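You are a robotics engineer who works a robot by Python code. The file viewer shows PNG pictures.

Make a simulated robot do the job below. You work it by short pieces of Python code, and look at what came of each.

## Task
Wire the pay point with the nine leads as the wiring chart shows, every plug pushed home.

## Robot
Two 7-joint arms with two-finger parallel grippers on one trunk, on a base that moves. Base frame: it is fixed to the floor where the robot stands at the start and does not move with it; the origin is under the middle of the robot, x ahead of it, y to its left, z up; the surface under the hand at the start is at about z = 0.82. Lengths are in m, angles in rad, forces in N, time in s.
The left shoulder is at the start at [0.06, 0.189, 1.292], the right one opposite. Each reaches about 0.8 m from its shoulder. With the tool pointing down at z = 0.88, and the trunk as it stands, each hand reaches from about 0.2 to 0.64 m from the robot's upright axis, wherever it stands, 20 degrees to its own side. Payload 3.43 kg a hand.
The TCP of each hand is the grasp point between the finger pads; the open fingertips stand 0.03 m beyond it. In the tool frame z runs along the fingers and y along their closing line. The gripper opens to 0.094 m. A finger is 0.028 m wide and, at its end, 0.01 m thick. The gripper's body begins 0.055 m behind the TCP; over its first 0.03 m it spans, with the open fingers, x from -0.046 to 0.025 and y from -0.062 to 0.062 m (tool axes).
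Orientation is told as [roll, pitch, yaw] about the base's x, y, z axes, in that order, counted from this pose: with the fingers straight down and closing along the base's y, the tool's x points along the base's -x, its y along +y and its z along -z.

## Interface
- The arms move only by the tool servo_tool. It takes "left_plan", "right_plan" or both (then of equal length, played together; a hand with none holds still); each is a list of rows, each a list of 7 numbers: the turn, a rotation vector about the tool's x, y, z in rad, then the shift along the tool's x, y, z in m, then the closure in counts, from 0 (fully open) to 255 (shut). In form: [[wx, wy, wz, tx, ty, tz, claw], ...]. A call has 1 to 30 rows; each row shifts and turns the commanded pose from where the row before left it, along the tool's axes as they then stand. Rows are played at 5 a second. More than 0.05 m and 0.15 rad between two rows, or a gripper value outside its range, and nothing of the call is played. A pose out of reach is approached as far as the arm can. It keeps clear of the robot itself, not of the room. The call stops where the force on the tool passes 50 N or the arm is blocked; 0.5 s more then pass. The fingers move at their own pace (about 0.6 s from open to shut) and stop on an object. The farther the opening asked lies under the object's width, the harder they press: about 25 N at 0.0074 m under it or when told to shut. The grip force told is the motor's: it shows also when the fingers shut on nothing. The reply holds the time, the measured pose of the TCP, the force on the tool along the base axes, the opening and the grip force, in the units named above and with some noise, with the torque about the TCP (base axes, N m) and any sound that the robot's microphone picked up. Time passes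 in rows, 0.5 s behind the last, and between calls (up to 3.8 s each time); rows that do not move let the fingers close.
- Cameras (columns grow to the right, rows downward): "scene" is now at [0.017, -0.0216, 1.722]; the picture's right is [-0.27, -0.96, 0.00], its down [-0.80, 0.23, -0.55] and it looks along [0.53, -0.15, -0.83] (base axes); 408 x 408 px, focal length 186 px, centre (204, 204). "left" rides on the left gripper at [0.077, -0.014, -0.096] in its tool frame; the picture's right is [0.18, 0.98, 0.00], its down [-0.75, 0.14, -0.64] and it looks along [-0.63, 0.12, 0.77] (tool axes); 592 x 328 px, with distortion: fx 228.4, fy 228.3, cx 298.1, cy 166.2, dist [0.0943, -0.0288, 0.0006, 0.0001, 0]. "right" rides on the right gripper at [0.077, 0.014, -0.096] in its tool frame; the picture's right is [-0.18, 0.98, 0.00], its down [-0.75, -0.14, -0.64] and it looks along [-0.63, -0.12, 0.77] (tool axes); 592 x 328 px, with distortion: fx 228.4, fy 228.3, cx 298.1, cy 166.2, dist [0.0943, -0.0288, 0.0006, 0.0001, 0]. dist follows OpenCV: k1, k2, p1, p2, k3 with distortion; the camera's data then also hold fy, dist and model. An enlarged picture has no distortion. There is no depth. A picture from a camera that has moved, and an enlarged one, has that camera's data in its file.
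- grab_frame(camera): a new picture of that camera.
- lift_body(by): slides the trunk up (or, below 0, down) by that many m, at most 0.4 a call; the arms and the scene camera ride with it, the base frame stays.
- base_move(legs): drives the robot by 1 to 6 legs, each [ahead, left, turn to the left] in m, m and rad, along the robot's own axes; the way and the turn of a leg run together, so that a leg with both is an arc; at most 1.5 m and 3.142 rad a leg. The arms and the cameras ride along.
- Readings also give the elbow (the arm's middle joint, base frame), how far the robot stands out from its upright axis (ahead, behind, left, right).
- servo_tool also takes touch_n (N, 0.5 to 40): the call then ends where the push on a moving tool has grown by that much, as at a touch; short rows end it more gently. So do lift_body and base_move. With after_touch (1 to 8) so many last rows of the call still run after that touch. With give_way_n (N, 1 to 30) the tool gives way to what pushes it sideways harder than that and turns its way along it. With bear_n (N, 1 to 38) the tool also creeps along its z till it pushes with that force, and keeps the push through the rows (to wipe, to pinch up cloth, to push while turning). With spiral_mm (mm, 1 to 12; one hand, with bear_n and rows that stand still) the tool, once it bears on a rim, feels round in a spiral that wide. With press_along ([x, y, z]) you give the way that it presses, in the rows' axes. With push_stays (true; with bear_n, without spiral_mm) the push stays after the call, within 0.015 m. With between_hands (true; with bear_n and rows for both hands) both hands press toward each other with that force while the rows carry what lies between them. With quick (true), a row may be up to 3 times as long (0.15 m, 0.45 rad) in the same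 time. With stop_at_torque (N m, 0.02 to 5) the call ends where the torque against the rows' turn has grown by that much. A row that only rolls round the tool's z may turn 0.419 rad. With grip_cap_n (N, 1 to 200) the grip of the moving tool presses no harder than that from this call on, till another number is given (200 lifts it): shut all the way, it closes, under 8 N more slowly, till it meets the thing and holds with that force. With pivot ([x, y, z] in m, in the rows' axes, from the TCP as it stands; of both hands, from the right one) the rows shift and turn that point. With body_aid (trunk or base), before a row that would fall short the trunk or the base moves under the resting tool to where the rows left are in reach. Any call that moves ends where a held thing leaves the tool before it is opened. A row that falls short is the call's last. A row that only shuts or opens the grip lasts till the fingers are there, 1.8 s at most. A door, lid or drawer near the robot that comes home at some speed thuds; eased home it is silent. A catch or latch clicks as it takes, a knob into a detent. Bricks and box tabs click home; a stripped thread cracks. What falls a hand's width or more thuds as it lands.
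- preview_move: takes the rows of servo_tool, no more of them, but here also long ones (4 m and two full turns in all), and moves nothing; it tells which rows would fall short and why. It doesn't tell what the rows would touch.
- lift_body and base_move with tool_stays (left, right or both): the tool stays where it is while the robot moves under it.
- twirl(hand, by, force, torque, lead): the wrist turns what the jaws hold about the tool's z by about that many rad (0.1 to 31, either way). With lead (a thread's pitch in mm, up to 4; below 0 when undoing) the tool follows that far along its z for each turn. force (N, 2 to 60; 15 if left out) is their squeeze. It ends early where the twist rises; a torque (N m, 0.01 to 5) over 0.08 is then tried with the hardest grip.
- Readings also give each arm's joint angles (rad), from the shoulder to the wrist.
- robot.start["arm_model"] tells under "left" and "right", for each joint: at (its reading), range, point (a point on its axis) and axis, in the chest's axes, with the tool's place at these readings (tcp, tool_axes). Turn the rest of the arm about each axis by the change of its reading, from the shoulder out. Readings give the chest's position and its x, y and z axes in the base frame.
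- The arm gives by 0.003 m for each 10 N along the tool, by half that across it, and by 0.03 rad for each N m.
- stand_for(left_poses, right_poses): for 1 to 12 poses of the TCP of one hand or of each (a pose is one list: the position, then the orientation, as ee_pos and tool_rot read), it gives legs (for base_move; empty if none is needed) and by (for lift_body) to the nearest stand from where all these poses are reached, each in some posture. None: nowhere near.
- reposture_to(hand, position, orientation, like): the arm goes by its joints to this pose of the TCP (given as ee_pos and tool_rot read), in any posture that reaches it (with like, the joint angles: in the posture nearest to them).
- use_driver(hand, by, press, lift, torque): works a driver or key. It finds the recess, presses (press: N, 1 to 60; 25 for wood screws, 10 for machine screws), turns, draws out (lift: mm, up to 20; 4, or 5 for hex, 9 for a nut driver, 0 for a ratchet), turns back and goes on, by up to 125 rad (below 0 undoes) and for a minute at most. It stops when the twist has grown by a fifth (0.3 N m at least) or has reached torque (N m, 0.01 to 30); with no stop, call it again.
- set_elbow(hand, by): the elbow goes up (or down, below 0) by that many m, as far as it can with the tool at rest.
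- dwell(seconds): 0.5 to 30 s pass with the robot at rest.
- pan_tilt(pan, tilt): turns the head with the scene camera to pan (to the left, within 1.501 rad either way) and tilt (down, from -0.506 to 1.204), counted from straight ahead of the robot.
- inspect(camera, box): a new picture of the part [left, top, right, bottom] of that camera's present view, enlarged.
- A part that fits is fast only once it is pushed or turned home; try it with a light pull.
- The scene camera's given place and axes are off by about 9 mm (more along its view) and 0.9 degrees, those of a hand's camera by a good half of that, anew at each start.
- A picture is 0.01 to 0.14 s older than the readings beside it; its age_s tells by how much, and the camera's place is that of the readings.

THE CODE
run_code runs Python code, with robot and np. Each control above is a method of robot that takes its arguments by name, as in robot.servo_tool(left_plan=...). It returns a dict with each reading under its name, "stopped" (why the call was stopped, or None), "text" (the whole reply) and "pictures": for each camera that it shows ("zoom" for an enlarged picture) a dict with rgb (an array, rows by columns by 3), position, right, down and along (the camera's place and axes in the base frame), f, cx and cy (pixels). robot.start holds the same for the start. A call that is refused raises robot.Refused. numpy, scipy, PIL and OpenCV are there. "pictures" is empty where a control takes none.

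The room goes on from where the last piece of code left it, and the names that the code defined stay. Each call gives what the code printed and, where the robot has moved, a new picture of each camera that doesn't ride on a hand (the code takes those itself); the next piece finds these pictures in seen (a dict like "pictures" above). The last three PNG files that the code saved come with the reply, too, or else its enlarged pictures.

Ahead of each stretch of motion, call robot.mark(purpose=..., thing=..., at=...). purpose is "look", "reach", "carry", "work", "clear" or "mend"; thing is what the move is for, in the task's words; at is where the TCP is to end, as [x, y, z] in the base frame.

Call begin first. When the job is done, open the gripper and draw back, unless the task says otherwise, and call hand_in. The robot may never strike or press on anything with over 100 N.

Request:
begin()

```text
The code runs in /workdir/runs/start0.
clock: 0.0
left_ee_pos: [0.4866, 0.1184, 1.1685]
left_tool_rot: [-0.001, 0.001, 0.001]
left_ft_force: [0.1, -0.6, 0.1]
left_moment: [-0.04, 0.01, 0.05]
left_finger_gap: 0.0941
left_grasp_force: 0.1
left_joint angles: [-0.164, 0.543, 0.131, 1.637, 0.0, 0.831, 0.164]
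left_elbow: [0.2641, 0.1548, 1.5352]
right_ee_pos: [0.3249, -0.257, 1.2674]
right_tool_rot: [0.0, 0.001, 0.0]
right_ft_force: [-0.2, -0.4, 0.0]
right_moment: [0.0, 0.01, 0.0]
right_finger_gap: 0.0939
right_grasp_force: 0.1
right_joint angles: [0.251, -0.089, 0.173, 2.126, 0.0, 0.932, -0.251]
right_elbow: [0.0906, -0.1982, 1.6056]
trunk travel left (down, up): [-0.864, 0.126]
robot x, y, heading: [0.0012, 0.0039, -0.005]
stands out: [0.534, 0.23, 0.264, 0.319]
chest position: [0.002, -0.001, 1.2924]
chest axes: [[1.0, 0.0, -0.0013], [0.0, 1.0, 0.0003], [0.0013, -0.0003, 1.0]]
head pan, tilt: [-0.274, 0.986]
at 0 s; pictures: scene
```

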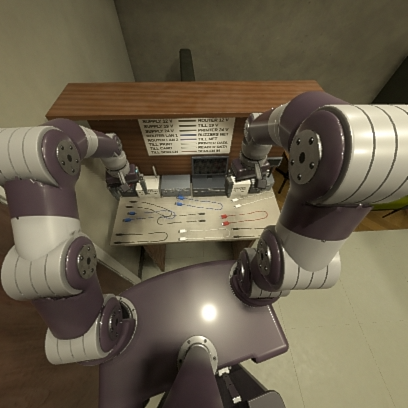

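```python
from PIL import Image
import cv2, json
print(robot.start.keys())
print(robot.start['text'])
def sv(p,name,scale=1):
    im=Image.fromarray(p['rgb'])
    if scale!=1: im=im.resize((int(im.width*scale),int(im.height*scale)),Image.LANCZOS)
    im.save(name)
def meta(p): return {k:(np.round(v,4).tolist() if not isinstance(v,str) else v) for k,v in p.items() if k!='rgb'}
a=robot.inspect(camera='scene',box=[130,105,245,165]); print(a['text']); sv(a['pictures']['zoom'],'chart.png'); print(meta(a['pictures']['zoom']))
a=robot.inspect(camera='scene',box=[100,150,290,255]); sv(a['pictures']['zoom'],'desk.png'); print(meta(a['pictures']['zoom']),a['pictures']['zoom']['rgb'].shape)
l=robot.grab_frame(camera='left'); r=robot.grab_frame(camera='right')
print(l['text']); print(meta(l['pictures']['left'])); print(meta(r['pictures']['right']))
Image.fromarray(np.vstack([l['pictures']['left']['rgb'],r['pictures']['right']['rgb']])).resize((1184,1312),Image.LANCZOS).save('hands.png')
print(json.dumps(robot.start['arm_model'],default=lambda x:np.array(x).tolist()))
```

```text
dict_keys(['stopped', 'text', 'clock', 'left_ee_pos', 'left_tool_rot', 'left_ft_force', 'left_moment', 'left_finger_gap', 'left_grasp_force', 'left_joint angles', 'left_elbow', 'right_ee_pos', 'right_tool_rot', 'right_ft_force', 'right_moment', 'right_finger_gap', 'right_grasp_force', 'right_joint angles', 'right_elbow', 'trunk travel left (down, up)', 'robot x, y, heading', 'stands out', 'chest position', 'chest axes', 'head pan, tilt', 'pictures', 'arm_model'])
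clock: 0.0
left_ee_pos: [0.4866, 0.1184, 1.1685]
left_tool_rot: [-0.001, 0.001, 0.001]
left_ft_force: [0.1, -0.6, 0.1]
left_moment: [-0.04, 0.01, 0.05]
left_finger_gap: 0.0941
left_grasp_force: 0.1
left_joint angles: [-0.164, 0.543, 0.131, 1.637, 0.0, 0.831, 0.164]
left_elbow: [0.2641, 0.1548, 1.5352]
right_ee_pos: [0.3249, -0.257, 1.2674]
right_tool_rot: [0.0, 0.001, 0.0]
right_ft_force: [-0.2, -0.4, 0.0]
right_moment: [0.0, 0.01, 0.0]
right_finger_gap: 0.0939
right_grasp_force: 0.1
right_joint angles: [0.251, -0.089, 0.173, 2.126, 0.0, 0.932, -0.251]
right_elbow: [0.0906, -0.1982, 1.6056]
trunk travel left (down, up): [-0.864, 0.126]
robot x, y, heading: [0.0012, 0.0039, -0.005]
stands out: [0.534, 0.23, 0.264, 0.319]
chest position: [0.002, -0.001, 1.2924]
chest axes: [[1.0, 0.0, -0.0013], [0.0, 1.0, 0.0003], [0.0013, -0.0003, 1.0]]
head pan, tilt: [-0.274, 0.986]
3.55 times; it has an f, cx and cy of its own
{'position': [0.017, -0.0216, 1.722], 'right': [-0.2708, -0.9626, 0.0], 'down': [-0.803, 0.2259, -0.5515], 'along': [0.5309, -0.1494, -0.8342], 'f': 658.1, 'cx': 262.5, 'cy': 448.8, 'age_s': 0.039}
{'position': [0.017, -0.0216, 1.722], 'right': [-0.2708, -0.9626, 0.0], 'down': [-0.803, 0.2259, -0.5515], 'along': [0.5309, -0.1494, -0.8342], 'f': 398.3, 'cx': 223.3, 'cy': 207.2, 'age_s': 0.039} (408, 408, 3)
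taken
{'position': [0.4103, 0.1039, 1.2646], 'right': [-0.1831, 0.9831, -0.0002], 'down': [0.7533, 0.1404, 0.6425], 'along': [0.6317, 0.1176, -0.7663], 'f': 228.4, 'cx': 298.1, 'cy': 166.2, 'fy': 228.3, 'dist': [0.0943, -0.0288, 0.0006, 0.0001, 0.0], 'model': 'radial', 'age_s': 0.046}
{'position': [0.2477, -0.2432, 1.3629], 'right': [0.1847, 0.9828, -0.001], 'down': [0.7543, -0.1411, 0.6412], 'along': [0.63, -0.1192, -0.7673], 'f': 228.4, 'cx': 298.1, 'cy': 166.2, 'fy': 228.3, 'dist': [0.0943, -0.0288, 0.0006, 0.0001, 0.0], 'model': 'radial', 'age_s': 0.037}
{"left": {"at": [-0.16493, 0.5428, 0.13107, 1.63712, -0.00017, 0.83025, 0.16493], "range": [[-2.25147, 2.25147], [-0.31416, 2.70526], [-0.45379, 1.65806], [0.03491, 2.56563], [-2.86234, 2.86234], [-2.00713, 0.95993], [-3.00197, 3.00197]], "point": [[0.0585, 0.1892, -0.0996], [0.0583, 0.1893, 0.0004], [0.139, 0.1759, 0.1365], [0.2634, 0.1552, 0.239], [0.3495, 0.1409, 0.2064], [0.4836, 0.1185, 0.0825], [0.4837, 0.1185, 0.0125]], "axis": [[-0.0013, 0.0003, 1.0], [0.1641, 0.9864, -0.0001], [0.1641, 0.9864, -0.0001], [0.1641, 0.9864, -0.0001], [-0.7292, 0.1214, 0.6735], [0.1642, 0.9864, -0.0001], [-0.0016, 0.0003, 1.0]], "slides": [false, false, false, false, false, false, false], "tcp": [0.4839, 0.1185, -0.1225], "tool_axes": [[-1.0, 0.0, -0.0016], [0.0, 1.0, -0.0003], [0.0016, -0.0003, -1.0]]}, "right": {"at": [0.25203, -0.08988, 0.17244, 2.12599, 0.0, 0.9327, -0.25203], "range": [[-2.25147, 2.25147], [-0.31416, 2.70526], [-0.45379, 1.65806], [0.03491, 2.56563], [-2.86234, 2.86234], [-2.00713, 0.95993], [-3.00197, 3.00197]], "point": [[0.0585, -0.1884, -0.0995], [0.0583, -0.1884, 0.0005], [0.0443, -0.1848, 0.1586], [0.0903, -0.1966, 0.3141], [0.1777, -0.2191, 0.2905], [0.3209, -0.256, 0.1812], [0.321, -0.256, 0.1112]],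 "axis": [[0.0013, -0.0003, -1.0], [0.2494, 0.9684, 0.0], [0.2494, 0.9684, 0.0], [0.2494, 0.9684, 0.0], [0.7787, -0.2006, -0.5945], [0.2494, 0.9684, 0.0], [0.0015, -0.0004, -1.0]], "slides": [false, false, false, false, false, false, false], "tcp": [0.3212, -0.2561, -0.0238], "tool_axes": [[-1.0, 0.0, -0.0015], [0.0, 1.0, -0.0004], [0.0015, -0.0004, -1.0]]}}
at 0 s; pictures: chart.png, desk.png, hands.png
```

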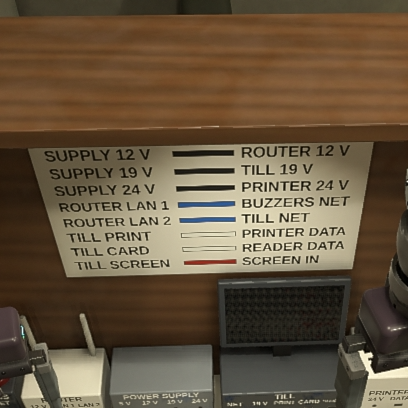

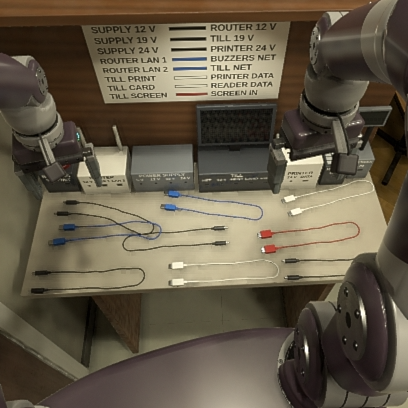

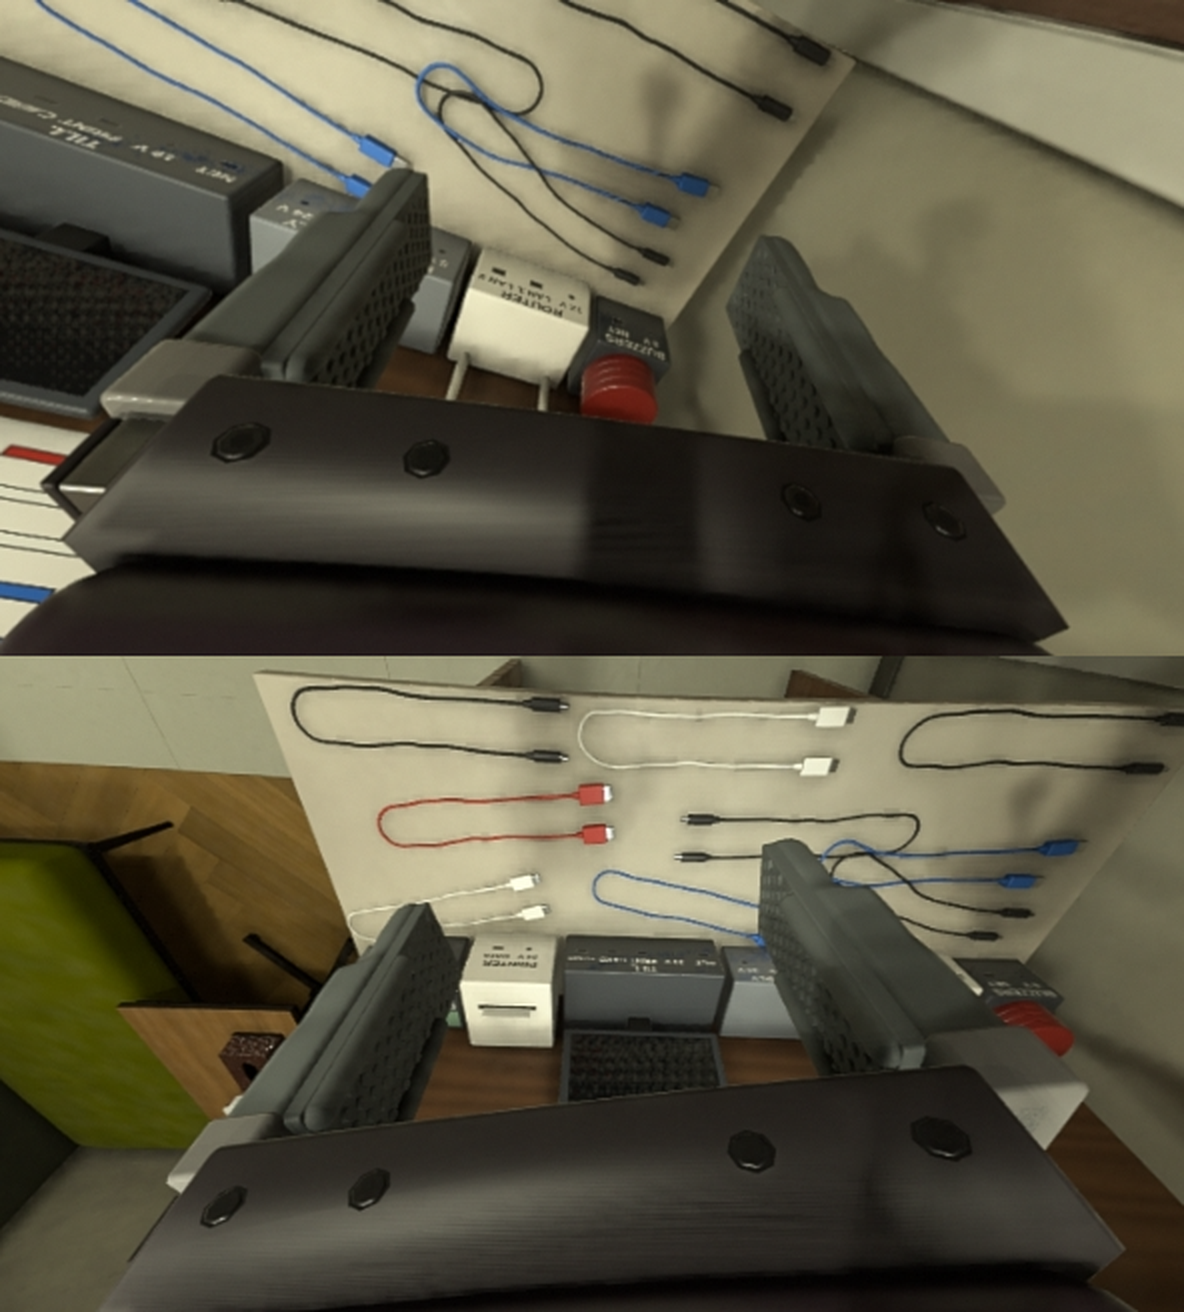

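```python
def zoom(cam,box):
    return robot.inspect(camera=cam,box=[float(b) for b in box])['pictures']['zoom']
def proj(p,X):
    X=np.atleast_2d(np.array(X,float))-np.array(p['position'])
    x=X@np.array(p['right']);y=X@np.array(p['down']);z=X@np.array(p['along'])
    x=x/z;y=y/z
    if 'dist' in p and p['dist'] is not None:
        k1,k2,p1,p2,k3=p['dist'];r2=x*x+y*y;f=1+k1*r2+k2*r2*r2+k3*r2**3
        x,y=x*f+2*p1*x*y+p2*(r2+2*x*x),y*f+p1*(r2+2*y*y)+2*p2*x*y
    return np.c_[p['f']*x+p['cx'],p.get('fy',p['f'])*y+p['cy']]
def ray(p,u,v):
    x=(u-p['cx'])/p['f'];y=(v-p['cy'])/p.get('fy',p['f'])
    if 'dist' in p and p['dist'] is not None:
        x,y=cv2.undistortPoints(np.array([[[x,y]]],float),np.eye(3),np.array(p['dist'],float))[0,0]
    d=x*np.array(p['right'])+y*np.array(p['down'])+np.array(p['along'])
    return np.array(p['position']),d/np.linalg.norm(d)
def onz(p,u,v,z):
    o,d=ray(p,u,v);return o+d*(z-o[2])/d[2]
def tri(obs):
    A=np.zeros((3,3));b=np.zeros(3)
    R=[ray(*o) for o in obs]
    for o,d in R:
        M=np.eye(3)-np.outer(d,d);A+=M;b+=M@o
    X=np.linalg.solve(A,b)
    return X,[float(np.linalg.norm(np.cross(X-o,d))) for o,d in R]
S0=[]
for y in (160,200):
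  for x in (100,145,190,235):
    S0.append(zoom('scene',[x,y,x+60,y+60]))
Image.fromarray(np.vstack([np.hstack([s['rgb'] for s in S0[:4]]),np.hstack([s['rgb'] for s in S0[4:]])])).save('a.png')
R0=[zoom('right',b) for b in ([220,120,320,175],[300,120,400,175],[450,120,550,175],[240,10,340,65],[240,55,340,110],[220,90,320,145])]
print(R0[0]['rgb'].shape,meta(R0[0]))
im=[np.rot90(r['rgb'],2) for r in R0]
Image.fromarray(np.vstack([np.hstack(im[0:2]),np.hstack(im[2:4]),np.hstack(im[4:6])])).save('b.png')
L0=[zoom('left',b) for b in ([220,115,340,190],[0,30,140,110],[280,80,380,145],[340,0,440,65])]
im=[np.rot90(r['rgb'],2) for r in L0]
print([i.shape for i in im])
Image.fromarray(np.vstack([np.hstack(im[0:2]),np.hstack(im[2:4])])).save('c.png')
```

```text
(328, 592, 3) {'position': [0.2477, -0.2432, 1.3629], 'right': [0.1847, 0.9828, -0.001], 'down': [0.7543, -0.1411, 0.6412], 'along': [0.63, -0.1192, -0.7673], 'f': 1363.1, 'cx': 461.4, 'cy': 275.2, 'age_s': 0.037}
[(328, 592, 3), (328, 592, 3), (328, 592, 3), (328, 592, 3)]
at 0 s; pictures: a.png, b.png, c.png
```

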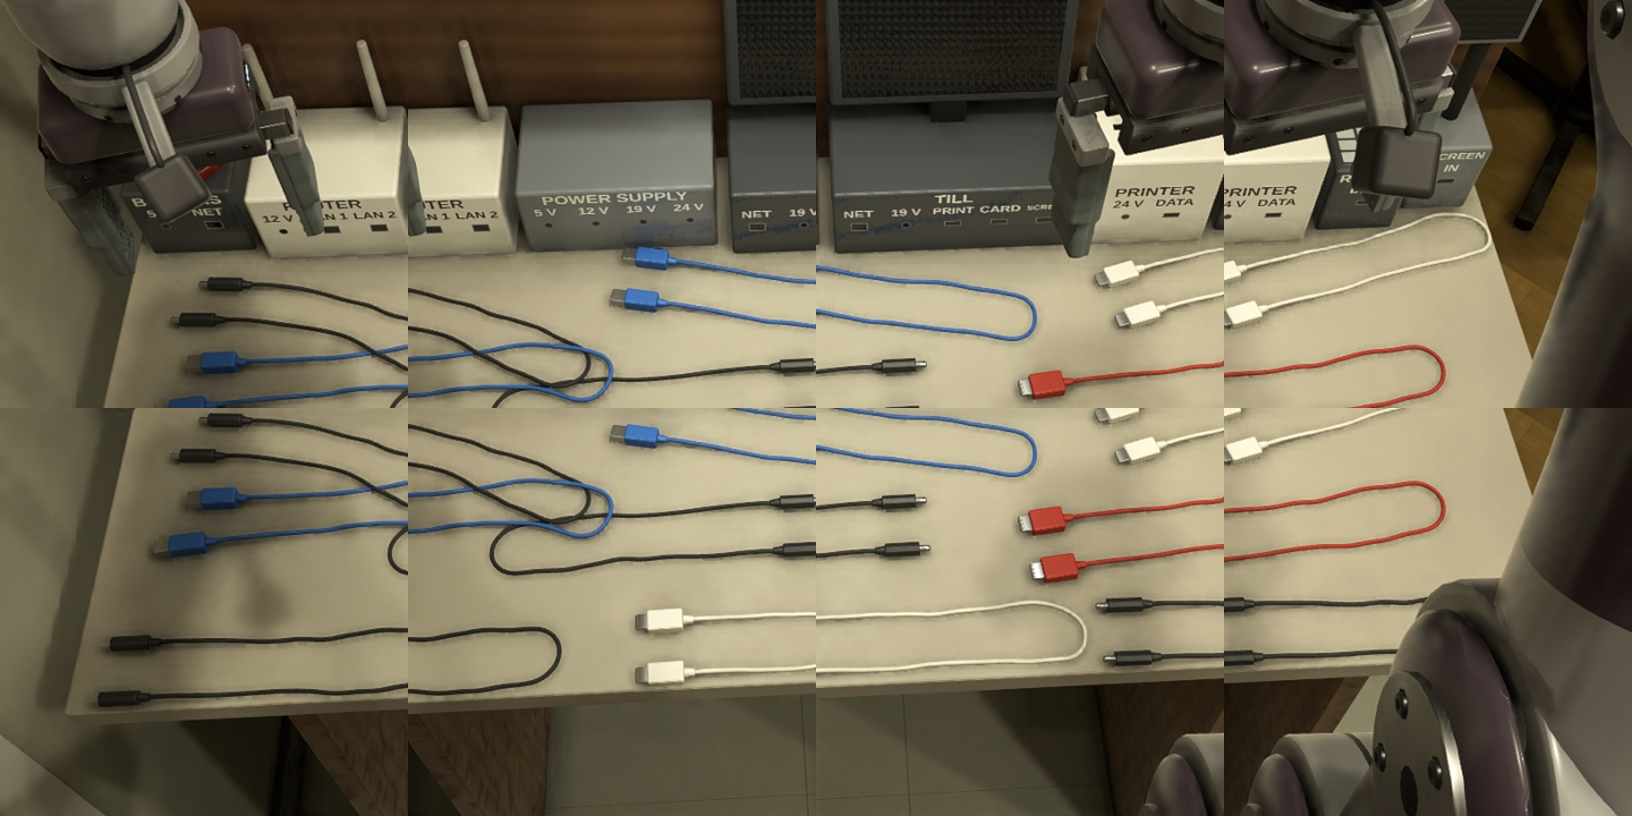

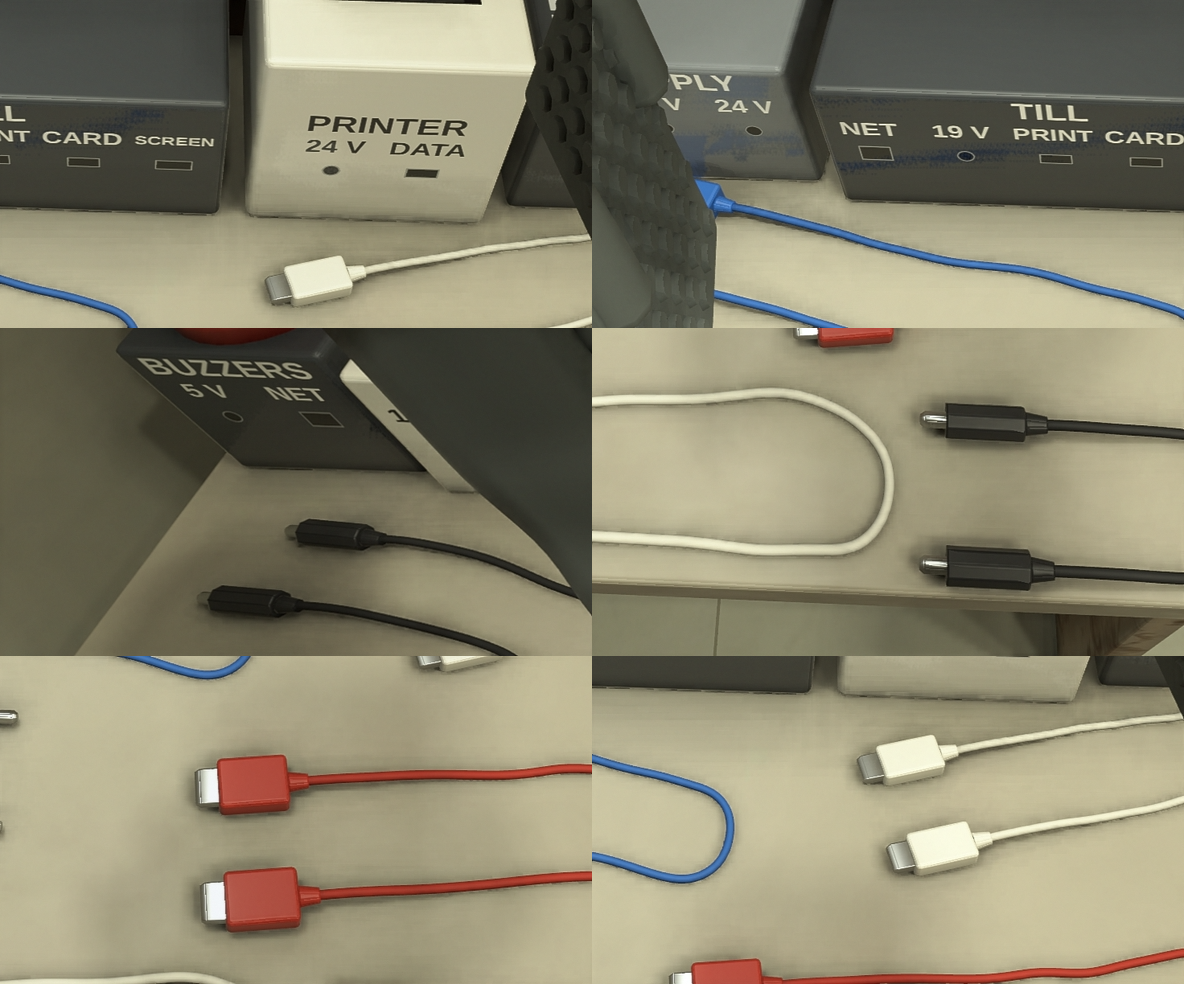

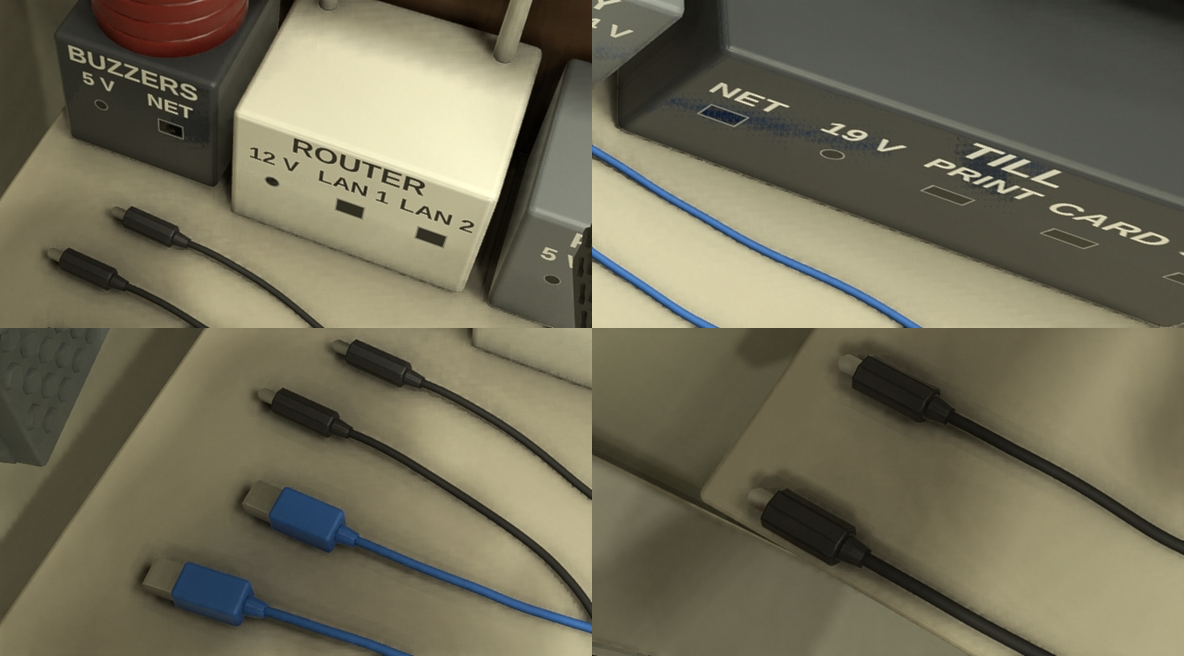

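```python
def tiles(cam,x0,y0,x1,y1,w,h):
    T=[]
    for y in np.arange(y0,y1,h*0.85):
        for x in np.arange(x0,x1,w*0.85):
            W,H=(408,408) if cam=='scene' else (592,328)
            xx=min(x,W-w);yy=min(y,H-h)
            T.append(zoom(cam,[xx,yy,xx+w,yy+h]))
    return T
def rect(T,P0,eu,ev,nu,nv):
    uu,vv=np.meshgrid(np.arange(nu),np.arange(nv))
    X=np.array(P0)+uu.reshape(-1,1)*np.array(eu)+vv.reshape(-1,1)*np.array(ev)
    out=np.zeros((nv,nu,3),np.uint8);best=np.zeros((nv,nu))
    for p in T:
        q=proj(p,X).reshape(nv,nu,2).astype(np.float32)
        H,W=p['rgb'].shape[:2]
        m=np.minimum(np.minimum(q[...,0],W-1-q[...,0]),np.minimum(q[...,1],H-1-q[...,1]))
        im=cv2.remap(p['rgb'],q[...,0]-0.0,q[...,1]-0.0,cv2.INTER_CUBIC)
        s=m>best;out[s]=im[s];best[s]=m[s]
    return out
def topview(T,z,xr,yr,res=0.001,grid=0.05):
    nu=int((yr[1]-yr[0])/res);nv=int((xr[1]-xr[0])/res)
    im=rect(T,[xr[1],yr[1],z],[0,-res,0],[-res,0,0],nu,nv).copy()
    if grid:
        for y in np.arange(np.ceil(yr[0]/grid)*grid,yr[1],grid):
            u=int(round((yr[1]-y)/res));cv2.line(im,(u,0),(u,8),(255,255,0),1);cv2.putText(im,'%.2f'%y,(u-15,20),0,0.35,(255,255,0),1)
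            for x in np.arange(np.ceil(xr[0]/grid)*grid,xr[1],grid):
                v=int(round((xr[1]-x)/res));cv2.circle(im,(u,v),1,(255,0,255),-1)
        for x in np.arange(np.ceil(xr[0]/grid)*grid,xr[1],grid):
            v=int(round((xr[1]-x)/res));cv2.putText(im,'%.2f'%x,(0,v+4),0,0.35,(255,255,0),1)
    return im
TS=tiles('scene',95,100,295,255,68,68)
TR=tiles('right',100,0,592,200,100,55)
TL=tiles('left',0,0,450,220,100,55)
print(len(TS),len(TR),len(TL))
Image.fromarray(topview(TS,0.825,(0.15,0.95),(-0.75,0.45),0.0008)).save('a.png')
Image.fromarray(topview(TR,0.825,(0.15,0.95),(-0.75,0.45),0.0008)).save('b.png')
Image.fromarray(topview(TL,0.825,(0.15,0.95),(-0.75,0.45),0.0008)).save('c.png')
```

```text
12 30 30
at 0 s; pictures: a.png, b.png, c.png
```

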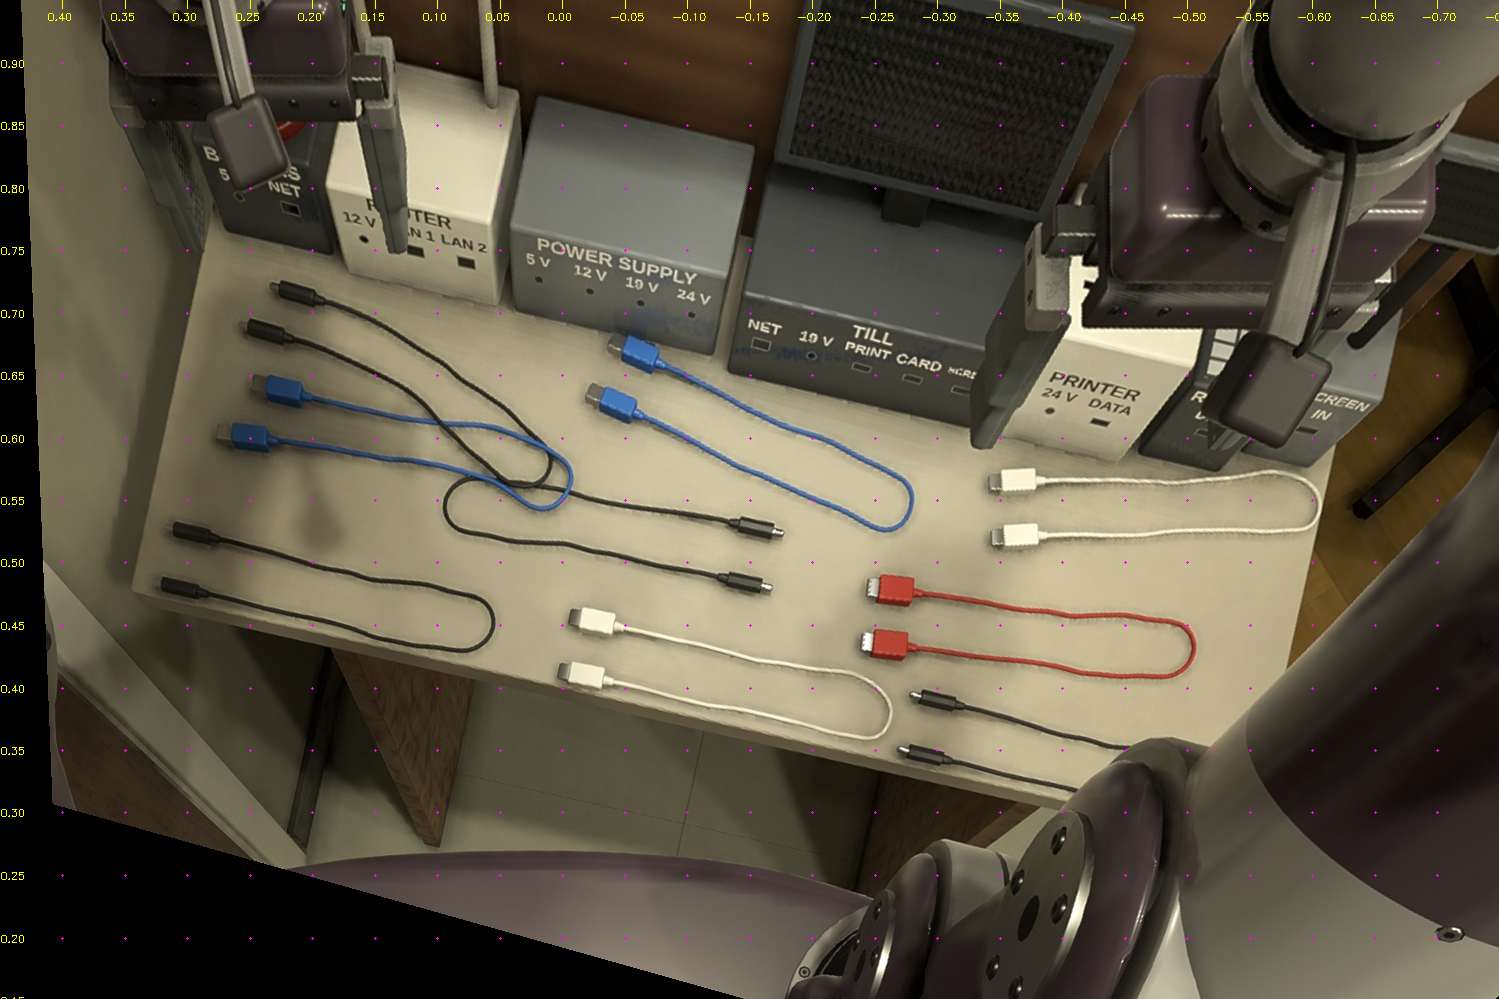

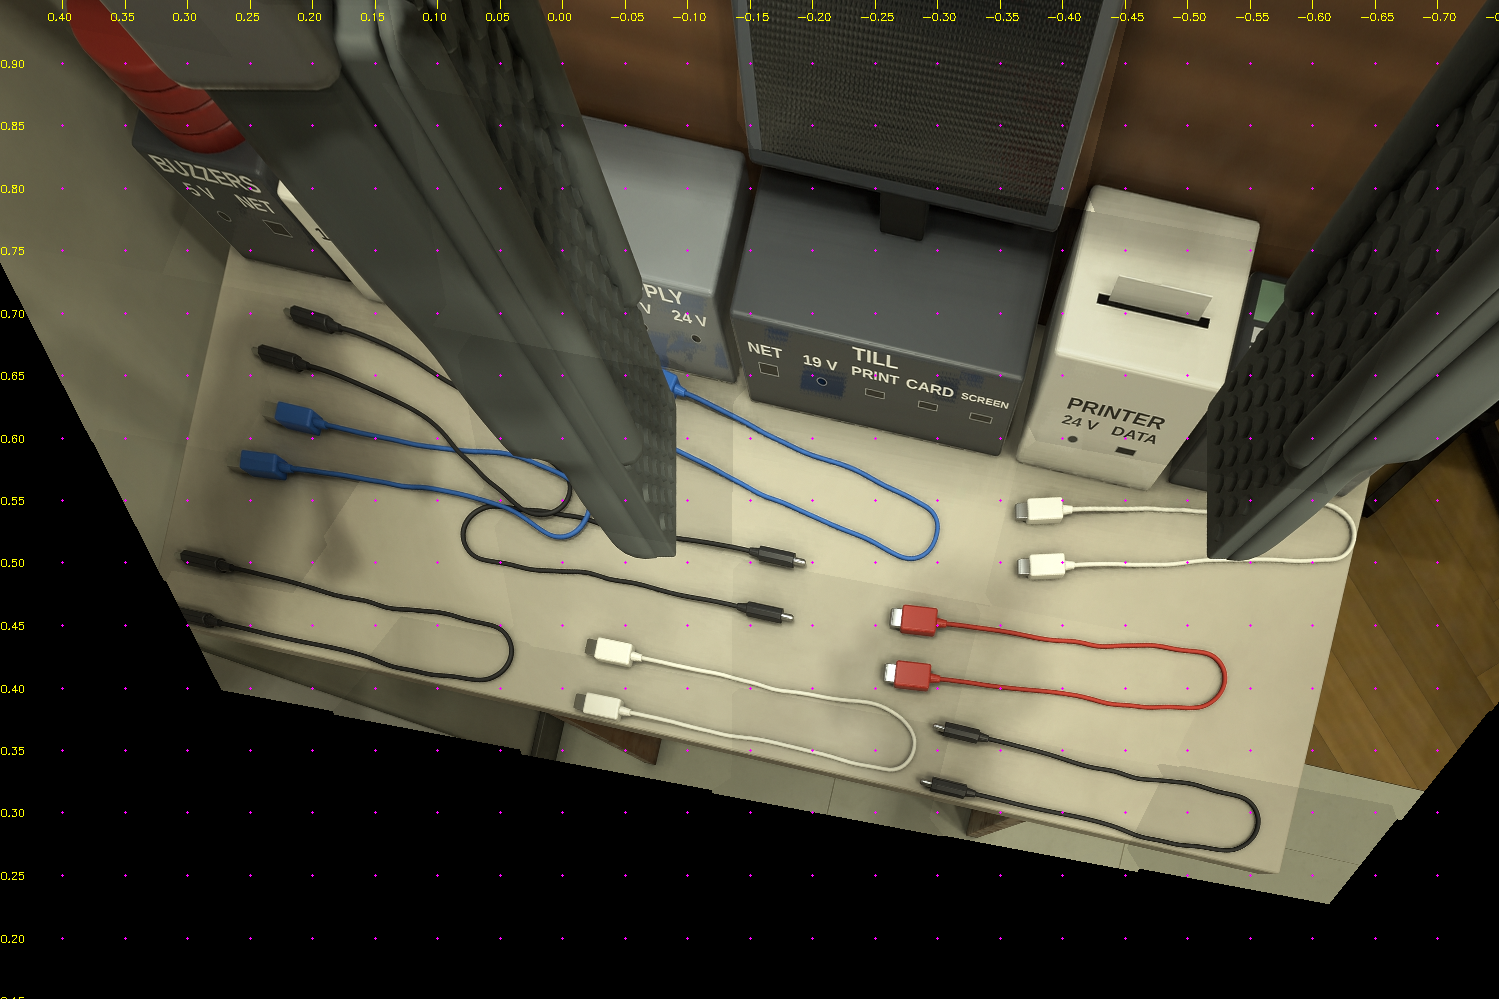

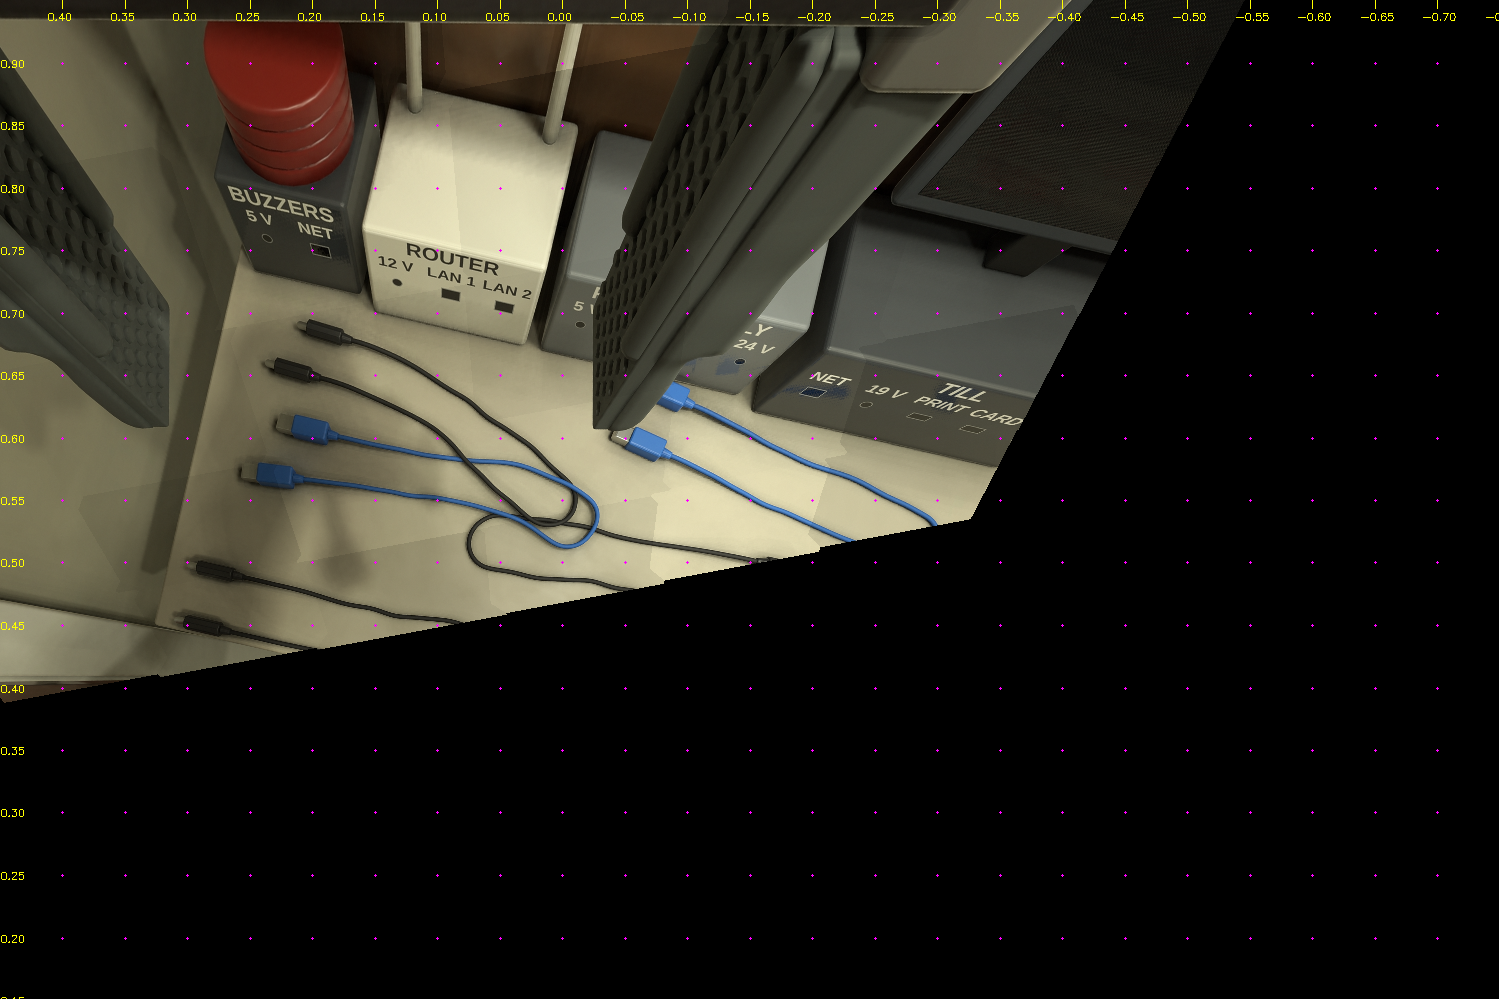

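```python
z1=zoom('left',[195,20,295,75]); z2=zoom('right',[385,80,485,135]); z3=zoom('left',[0,200,110,328]); z4=zoom('left',[330,100,450,230])
Image.fromarray(np.vstack([np.hstack([np.rot90(z1['rgb'],2),np.rot90(z2['rgb'],2)]),np.hstack([np.rot90(z3['rgb'],2),np.rot90(z4['rgb'],2)])])).resize((1776,984),Image.LANCZOS).save('a.png')
sc=robot.start['pictures']['scene']
TS2=tiles('scene',30,60,370,300,100,100)
# mosaic in scene px, x4
def mosaic(T,base,box,s):
    nu=int((box[2]-box[0])*s);nv=int((box[3]-box[1])*s)
    r=np.array(base['right'])/base['f']/s;d=np.array(base['down'])/base['f']/s
    P0=np.array(base['position'])+np.array(base['along'])+r*s*(box[0]-base['cx'])+d*s*(box[1]-base['cy'])
    return rect(T,P0,r,d,nu,nv)
Image.fromarray(mosaic(TS2,sc,[30,60,370,300],4.5)).save('b.png')
```

```text
at 0 s; pictures: a.png, b.png
```

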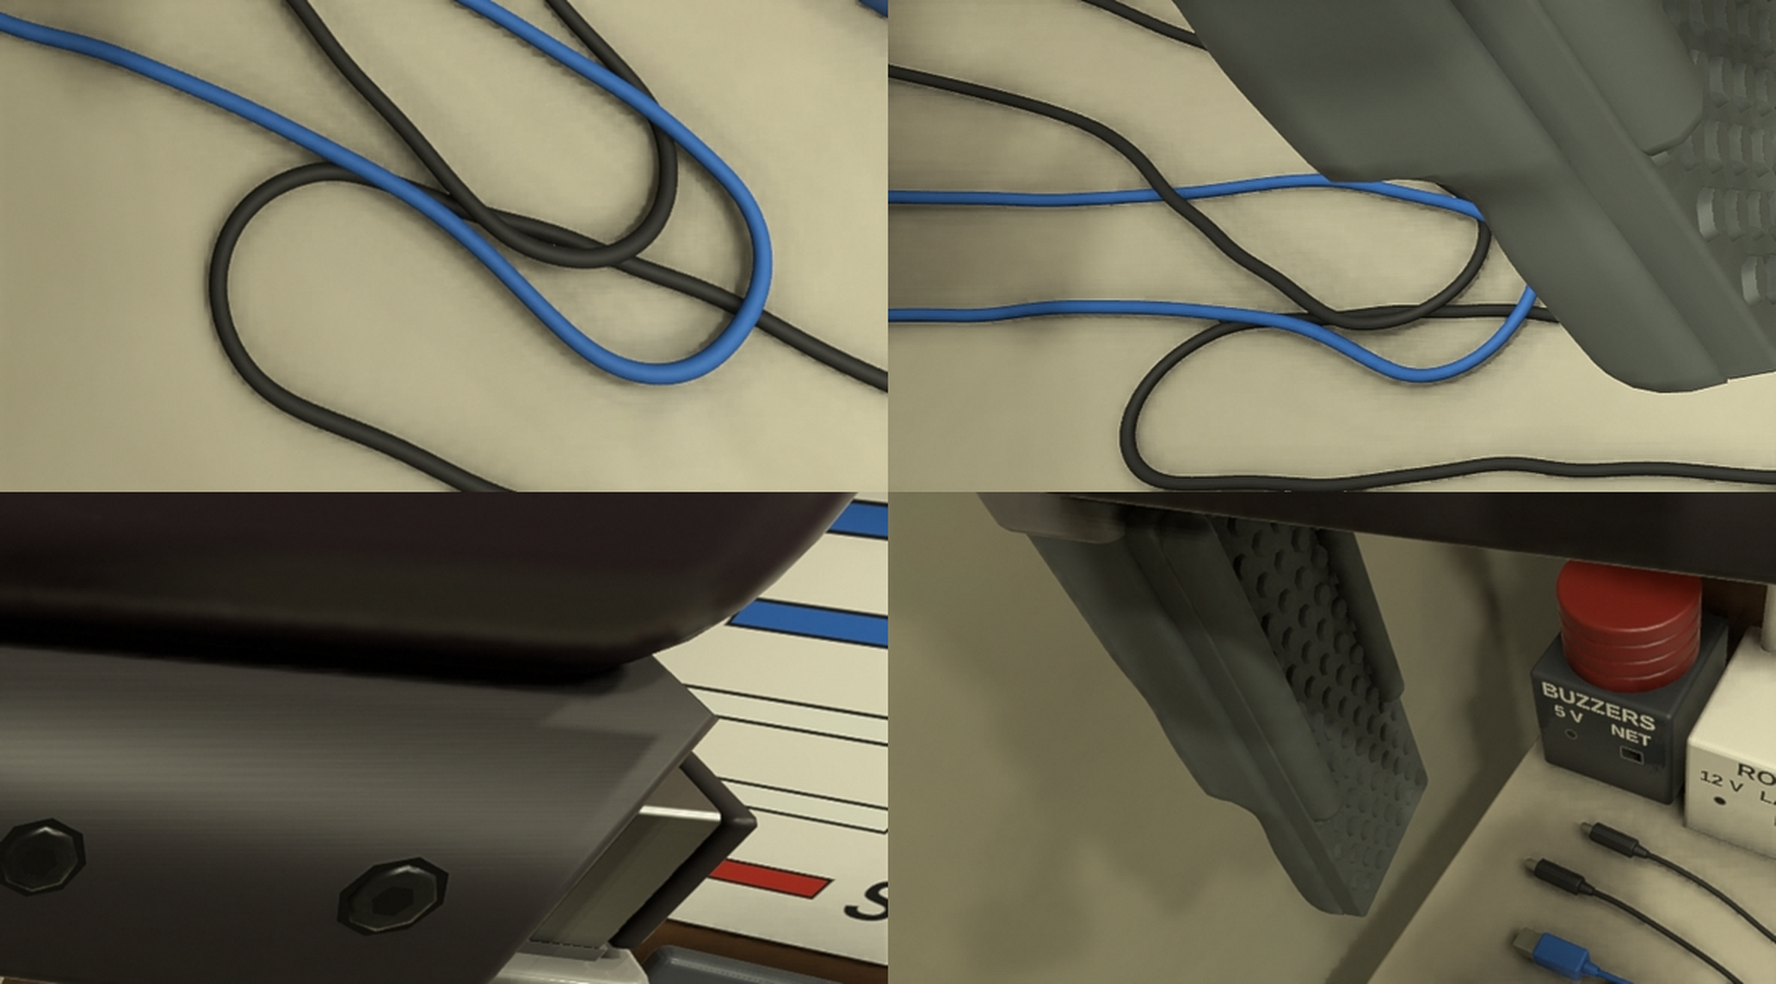

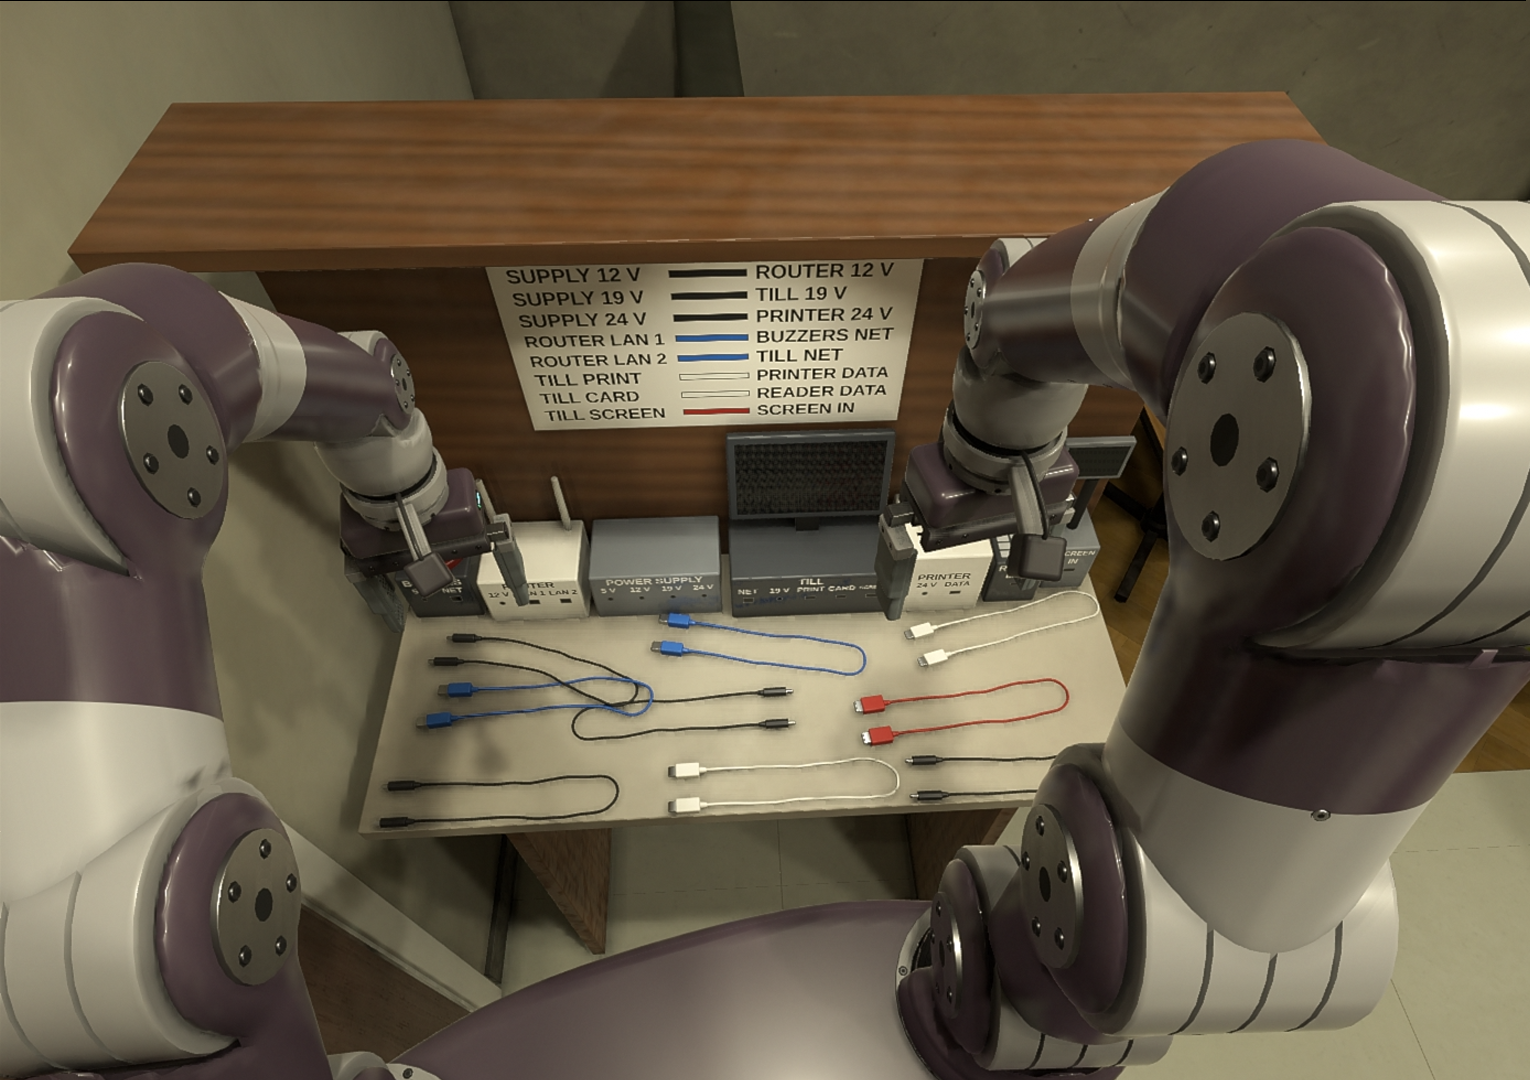

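```python
from scipy.spatial.transform import Rotation as Rot
from scipy.optimize import least_squares
PL=l['pictures']['left'];PR=r['pictures']['right']
def tv(u,v,z=0.825): return np.array([0.95-v*0.0008,0.45-u*0.0008,z])
F={ 'b5':((240,196),(224,216),(267,238)),'bnet':((291,209),(277,228),(320,251)),'r12':((364,239),None,(397,282)),'lan2':((466,263),None,(504,307)),
's5':((539,280),None,(580,324)),'s24':((691,315),(696,339),(740,361)),'tnet':((761,344),(769,369),(813,392)),'t19':((812,356),(822,381),(866,404)),
'tprint':((861,367),(875,394),(919,417)),'tcard':((912,379),(928,406),(972,429)),'p24':((1050,411),(1072,439),None),'pdata':((1100,422),(1125,451),None),
'B1a':((284,391),(298,416),(311,429)),'B1b':((250,437),(263,464),(276,475)),'K3a':((191,534),(205,560),(215,570)),'K1a':((297,293),(311,319),(325,331)),
'Ra':((897,590),(919,620),None),'Rb':((891,644),(913,675),None),'W1a':((598,622),(613,652),None),'W2a':((1018,482),(1045,511),None),'K4a':((938,700),(962,734),None),'K2a':((759,528),(778,557),None),
'B2b':((618,403),None,(647,444)),'tillbl':((728,372),(750,400),(753,411)),'tilltl':((742,295),(733,311),(829,349)),'prbl':(None,(1017,461),None),
'routbr':((497,305),None,(523,344)),'routtr':((510,222),None,(546,266)),'deskFL':((133,592),None,(155,624))}
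cams=[sc,PR,PL]
names=[k for k,v in F.items() if sum(x is not None for x in v)>=2]
def pert(p,d):
    q=dict(p);R=Rot.from_rotvec(d[3:6]).as_matrix()
    q['position']=np.array(p['position'])+d[:3]
    for k in('right','down','along'): q[k]=R@np.array(p[k])
    return q
OB={k:[None if o is None else proj(c,tv(*o))[0] for o,c in zip(F[k],cams)] for k in names}
X0=np.array([tri([(c,*o) for o,c in zip(OB[k],cams) if o is not None])[0] for k in names])
def res(x):
    cs=[pert(c,x[6*i:6*i+6]) for i,c in enumerate(cams)];X=x[18:].reshape(-1,3);e=[]
    for k,P in zip(names,X):
        for o,c in zip(OB[k],cs):
            if o is not None: e+=list((proj(c,P)[0]-o)/0.3)
    e+=list(x[:18]/np.array([.006]*3+[.01]*3+([.0035]*3+[.006]*3)*2))
    return np.array(e)
s=least_squares(res,np.r_[np.zeros(18),X0.ravel()]);print(s.cost,np.round(s.x[:18].reshape(3,6),4))
XX=dict(zip(names,s.x[18:].reshape(-1,3)))
th=np.arctan2(*(XX['b5']-XX['pdata'])[[0,1]]);print('angle',np.degrees(th))
def wu(P): return np.array([P[0]*np.cos(th)-P[1]*np.sin(th),P[0]*np.sin(th)+P[1]*np.cos(th),P[2]])
for k in names: print(k,XX[k].round(4),wu(XX[k]).round(4))
scc=pert(sc,s.x[:6])
def ms(u,v): return 30+u/4.5,60+v/4.5
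for n,(u,v) in dict(shFL=(68,252),shFLlow=(84,273),shBL=(174,103),shBR=(1286,92),wallL=(257,272),chartBL=(535,430),chartBR=(897,419)).items():
    print(n,[wu(onz(scc,*ms(u,v),z)).round(3) for z in (1.1,1.2,1.3,1.4)])
for (u,v) in [(300,905),(440,1005),(300,850),(500,1010),(605,952),(608,830),(512,835),(905,815),(920,895)]:
    print((u,v),wu(onz(scc,*ms(u,v),0)).round(3))
```

```text
9.292538544718004 [[-0.0065 -0.0061  0.0037 -0.0095  0.0148 -0.0084]
 [ 0.0014  0.0034 -0.0038  0.0007  0.0003  0.0009]
 [ 0.0008 -0.0013  0.0026 -0.0025 -0.0028  0.0008]]
angle 14.591619385657443
b5 [0.7199 0.2185 0.8804] [0.6416 0.3928 0.8804]
bnet [0.7116 0.1812 0.8796] [0.643  0.3547 0.8796]
r12 [0.6927 0.1273 0.8753] [0.6383 0.2977 0.8753]
lan2 [0.674  0.051  0.8768] [0.6394 0.2191 0.8768]
s5 [ 0.6628 -0.0035  0.8754] [0.6423 0.1636 0.8754]
s24 [ 0.6355 -0.117   0.8771] [0.6444 0.0469 0.8771]
tnet [ 0.6138 -0.1693  0.8768] [ 0.6366 -0.0092  0.8768]
t19 [ 0.6054 -0.2073  0.8765] [ 0.6381 -0.0481  0.8765]
tprint [ 0.5962 -0.2452  0.8765] [ 0.6388 -0.0871  0.8765]
tcard [ 0.5878 -0.2833  0.8763] [ 0.6402 -0.1261  0.8763]
p24 [ 0.5606 -0.3851  0.8815] [ 0.6395 -0.2315  0.8815]
pdata [ 0.5529 -0.4232  0.8804] [ 0.6416 -0.2702  0.8804]
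B1a [0.601  0.1951 0.8455] [0.5325 0.3403 0.8455]
B1b [0.5652 0.222  0.8455] [0.491  0.3572 0.8455]
K3a [0.4932 0.2701 0.8415] [0.4092 0.3857 0.8415]
K1a [0.6749 0.1842 0.847 ] [0.6067 0.3483 0.847 ]
Ra [ 0.445  -0.2793  0.8476] [ 0.501  -0.1581  0.8476]
Rb [ 0.4036 -0.2748  0.8462] [ 0.4599 -0.1643  0.8462]
W1a [ 0.4208 -0.0462  0.8469] [0.4189 0.0613 0.8469]
W2a [ 0.5309 -0.3763  0.8424] [ 0.6085 -0.2305  0.8424]
K4a [ 0.3585 -0.3119  0.8475] [ 0.4255 -0.2115  0.8475]
K2a [ 0.4929 -0.172   0.8477] [ 0.5203 -0.0422  0.8477]
B2b [ 0.5893 -0.0628  0.8467] [0.5861 0.0877 0.8467]
tillbl [ 0.6188 -0.149   0.8385] [0.6364 0.0117 0.8385]
tilltl [ 0.6204 -0.1513  0.9175] [0.6385 0.0099 0.9175]
routbr [0.6713 0.0309 0.8378] [0.6418 0.199  0.8378]
routtr [0.712  0.0187 0.8654] [0.6843 0.1974 0.8654]
deskFL [0.4519 0.3195 0.8351] [0.3568 0.423  0.8351]
shFL [array([1.031, 0.841, 1.1  ]), array([0.869, 0.702, 1.2  ]), array([0.707, 0.564, 1.3  ]), array([0.545, 0.426, 1.4  ])]
shFLlow [array([0.986, 0.802, 1.1  ]), array([0.832, 0.67 , 1.2  ]), array([0.677, 0.538, 1.3  ]), array([0.522, 0.406, 1.4  ])]
shBL [array([1.417, 0.848, 1.1  ]), array([1.193, 0.709, 1.2  ]), array([0.969, 0.57 , 1.3  ]), array([0.746, 0.43 , 1.4  ])]
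shBR [array([ 1.455, -0.872,  1.1  ]), array([ 1.226, -0.737,  1.2  ]), array([ 0.996, -0.601,  1.3  ]), array([ 0.766, -0.466,  1.4  ])]
wallL [array([0.987, 0.593, 1.1  ]), array([0.832, 0.494, 1.2  ]), array([0.677, 0.396, 1.3  ]), array([0.522, 0.297, 1.4  ])]
chartBL [array([0.702, 0.213, 1.1  ]), array([0.592, 0.175, 1.2  ]), array([0.483, 0.137, 1.3  ]), array([0.374, 0.099, 1.4  ])]
chartBR [array([ 0.714, -0.176,  1.1  ]), array([ 0.602, -0.152,  1.2  ]), array([ 0.491, -0.127,  1.3  ]), array([ 0.38 , -0.103,  1.4  ])]
(300, 905) [0.525 0.923 0.   ]
(440, 1005) [0.327 0.603 0.   ]
(300, 850) [ 0.641  0.956 -0.   ]
(500, 1010) [0.315 0.487 0.   ]
(605, 952) [0.417 0.296 0.   ]
(608, 830) [0.67  0.311 0.   ]
(512, 835) [0.664 0.515 0.   ]
(905, 815) [ 0.69  -0.332  0.   ]
(920, 895) [ 0.515 -0.345  0.   ]
at 0 s; pictures: none, as the robot has not moved
```

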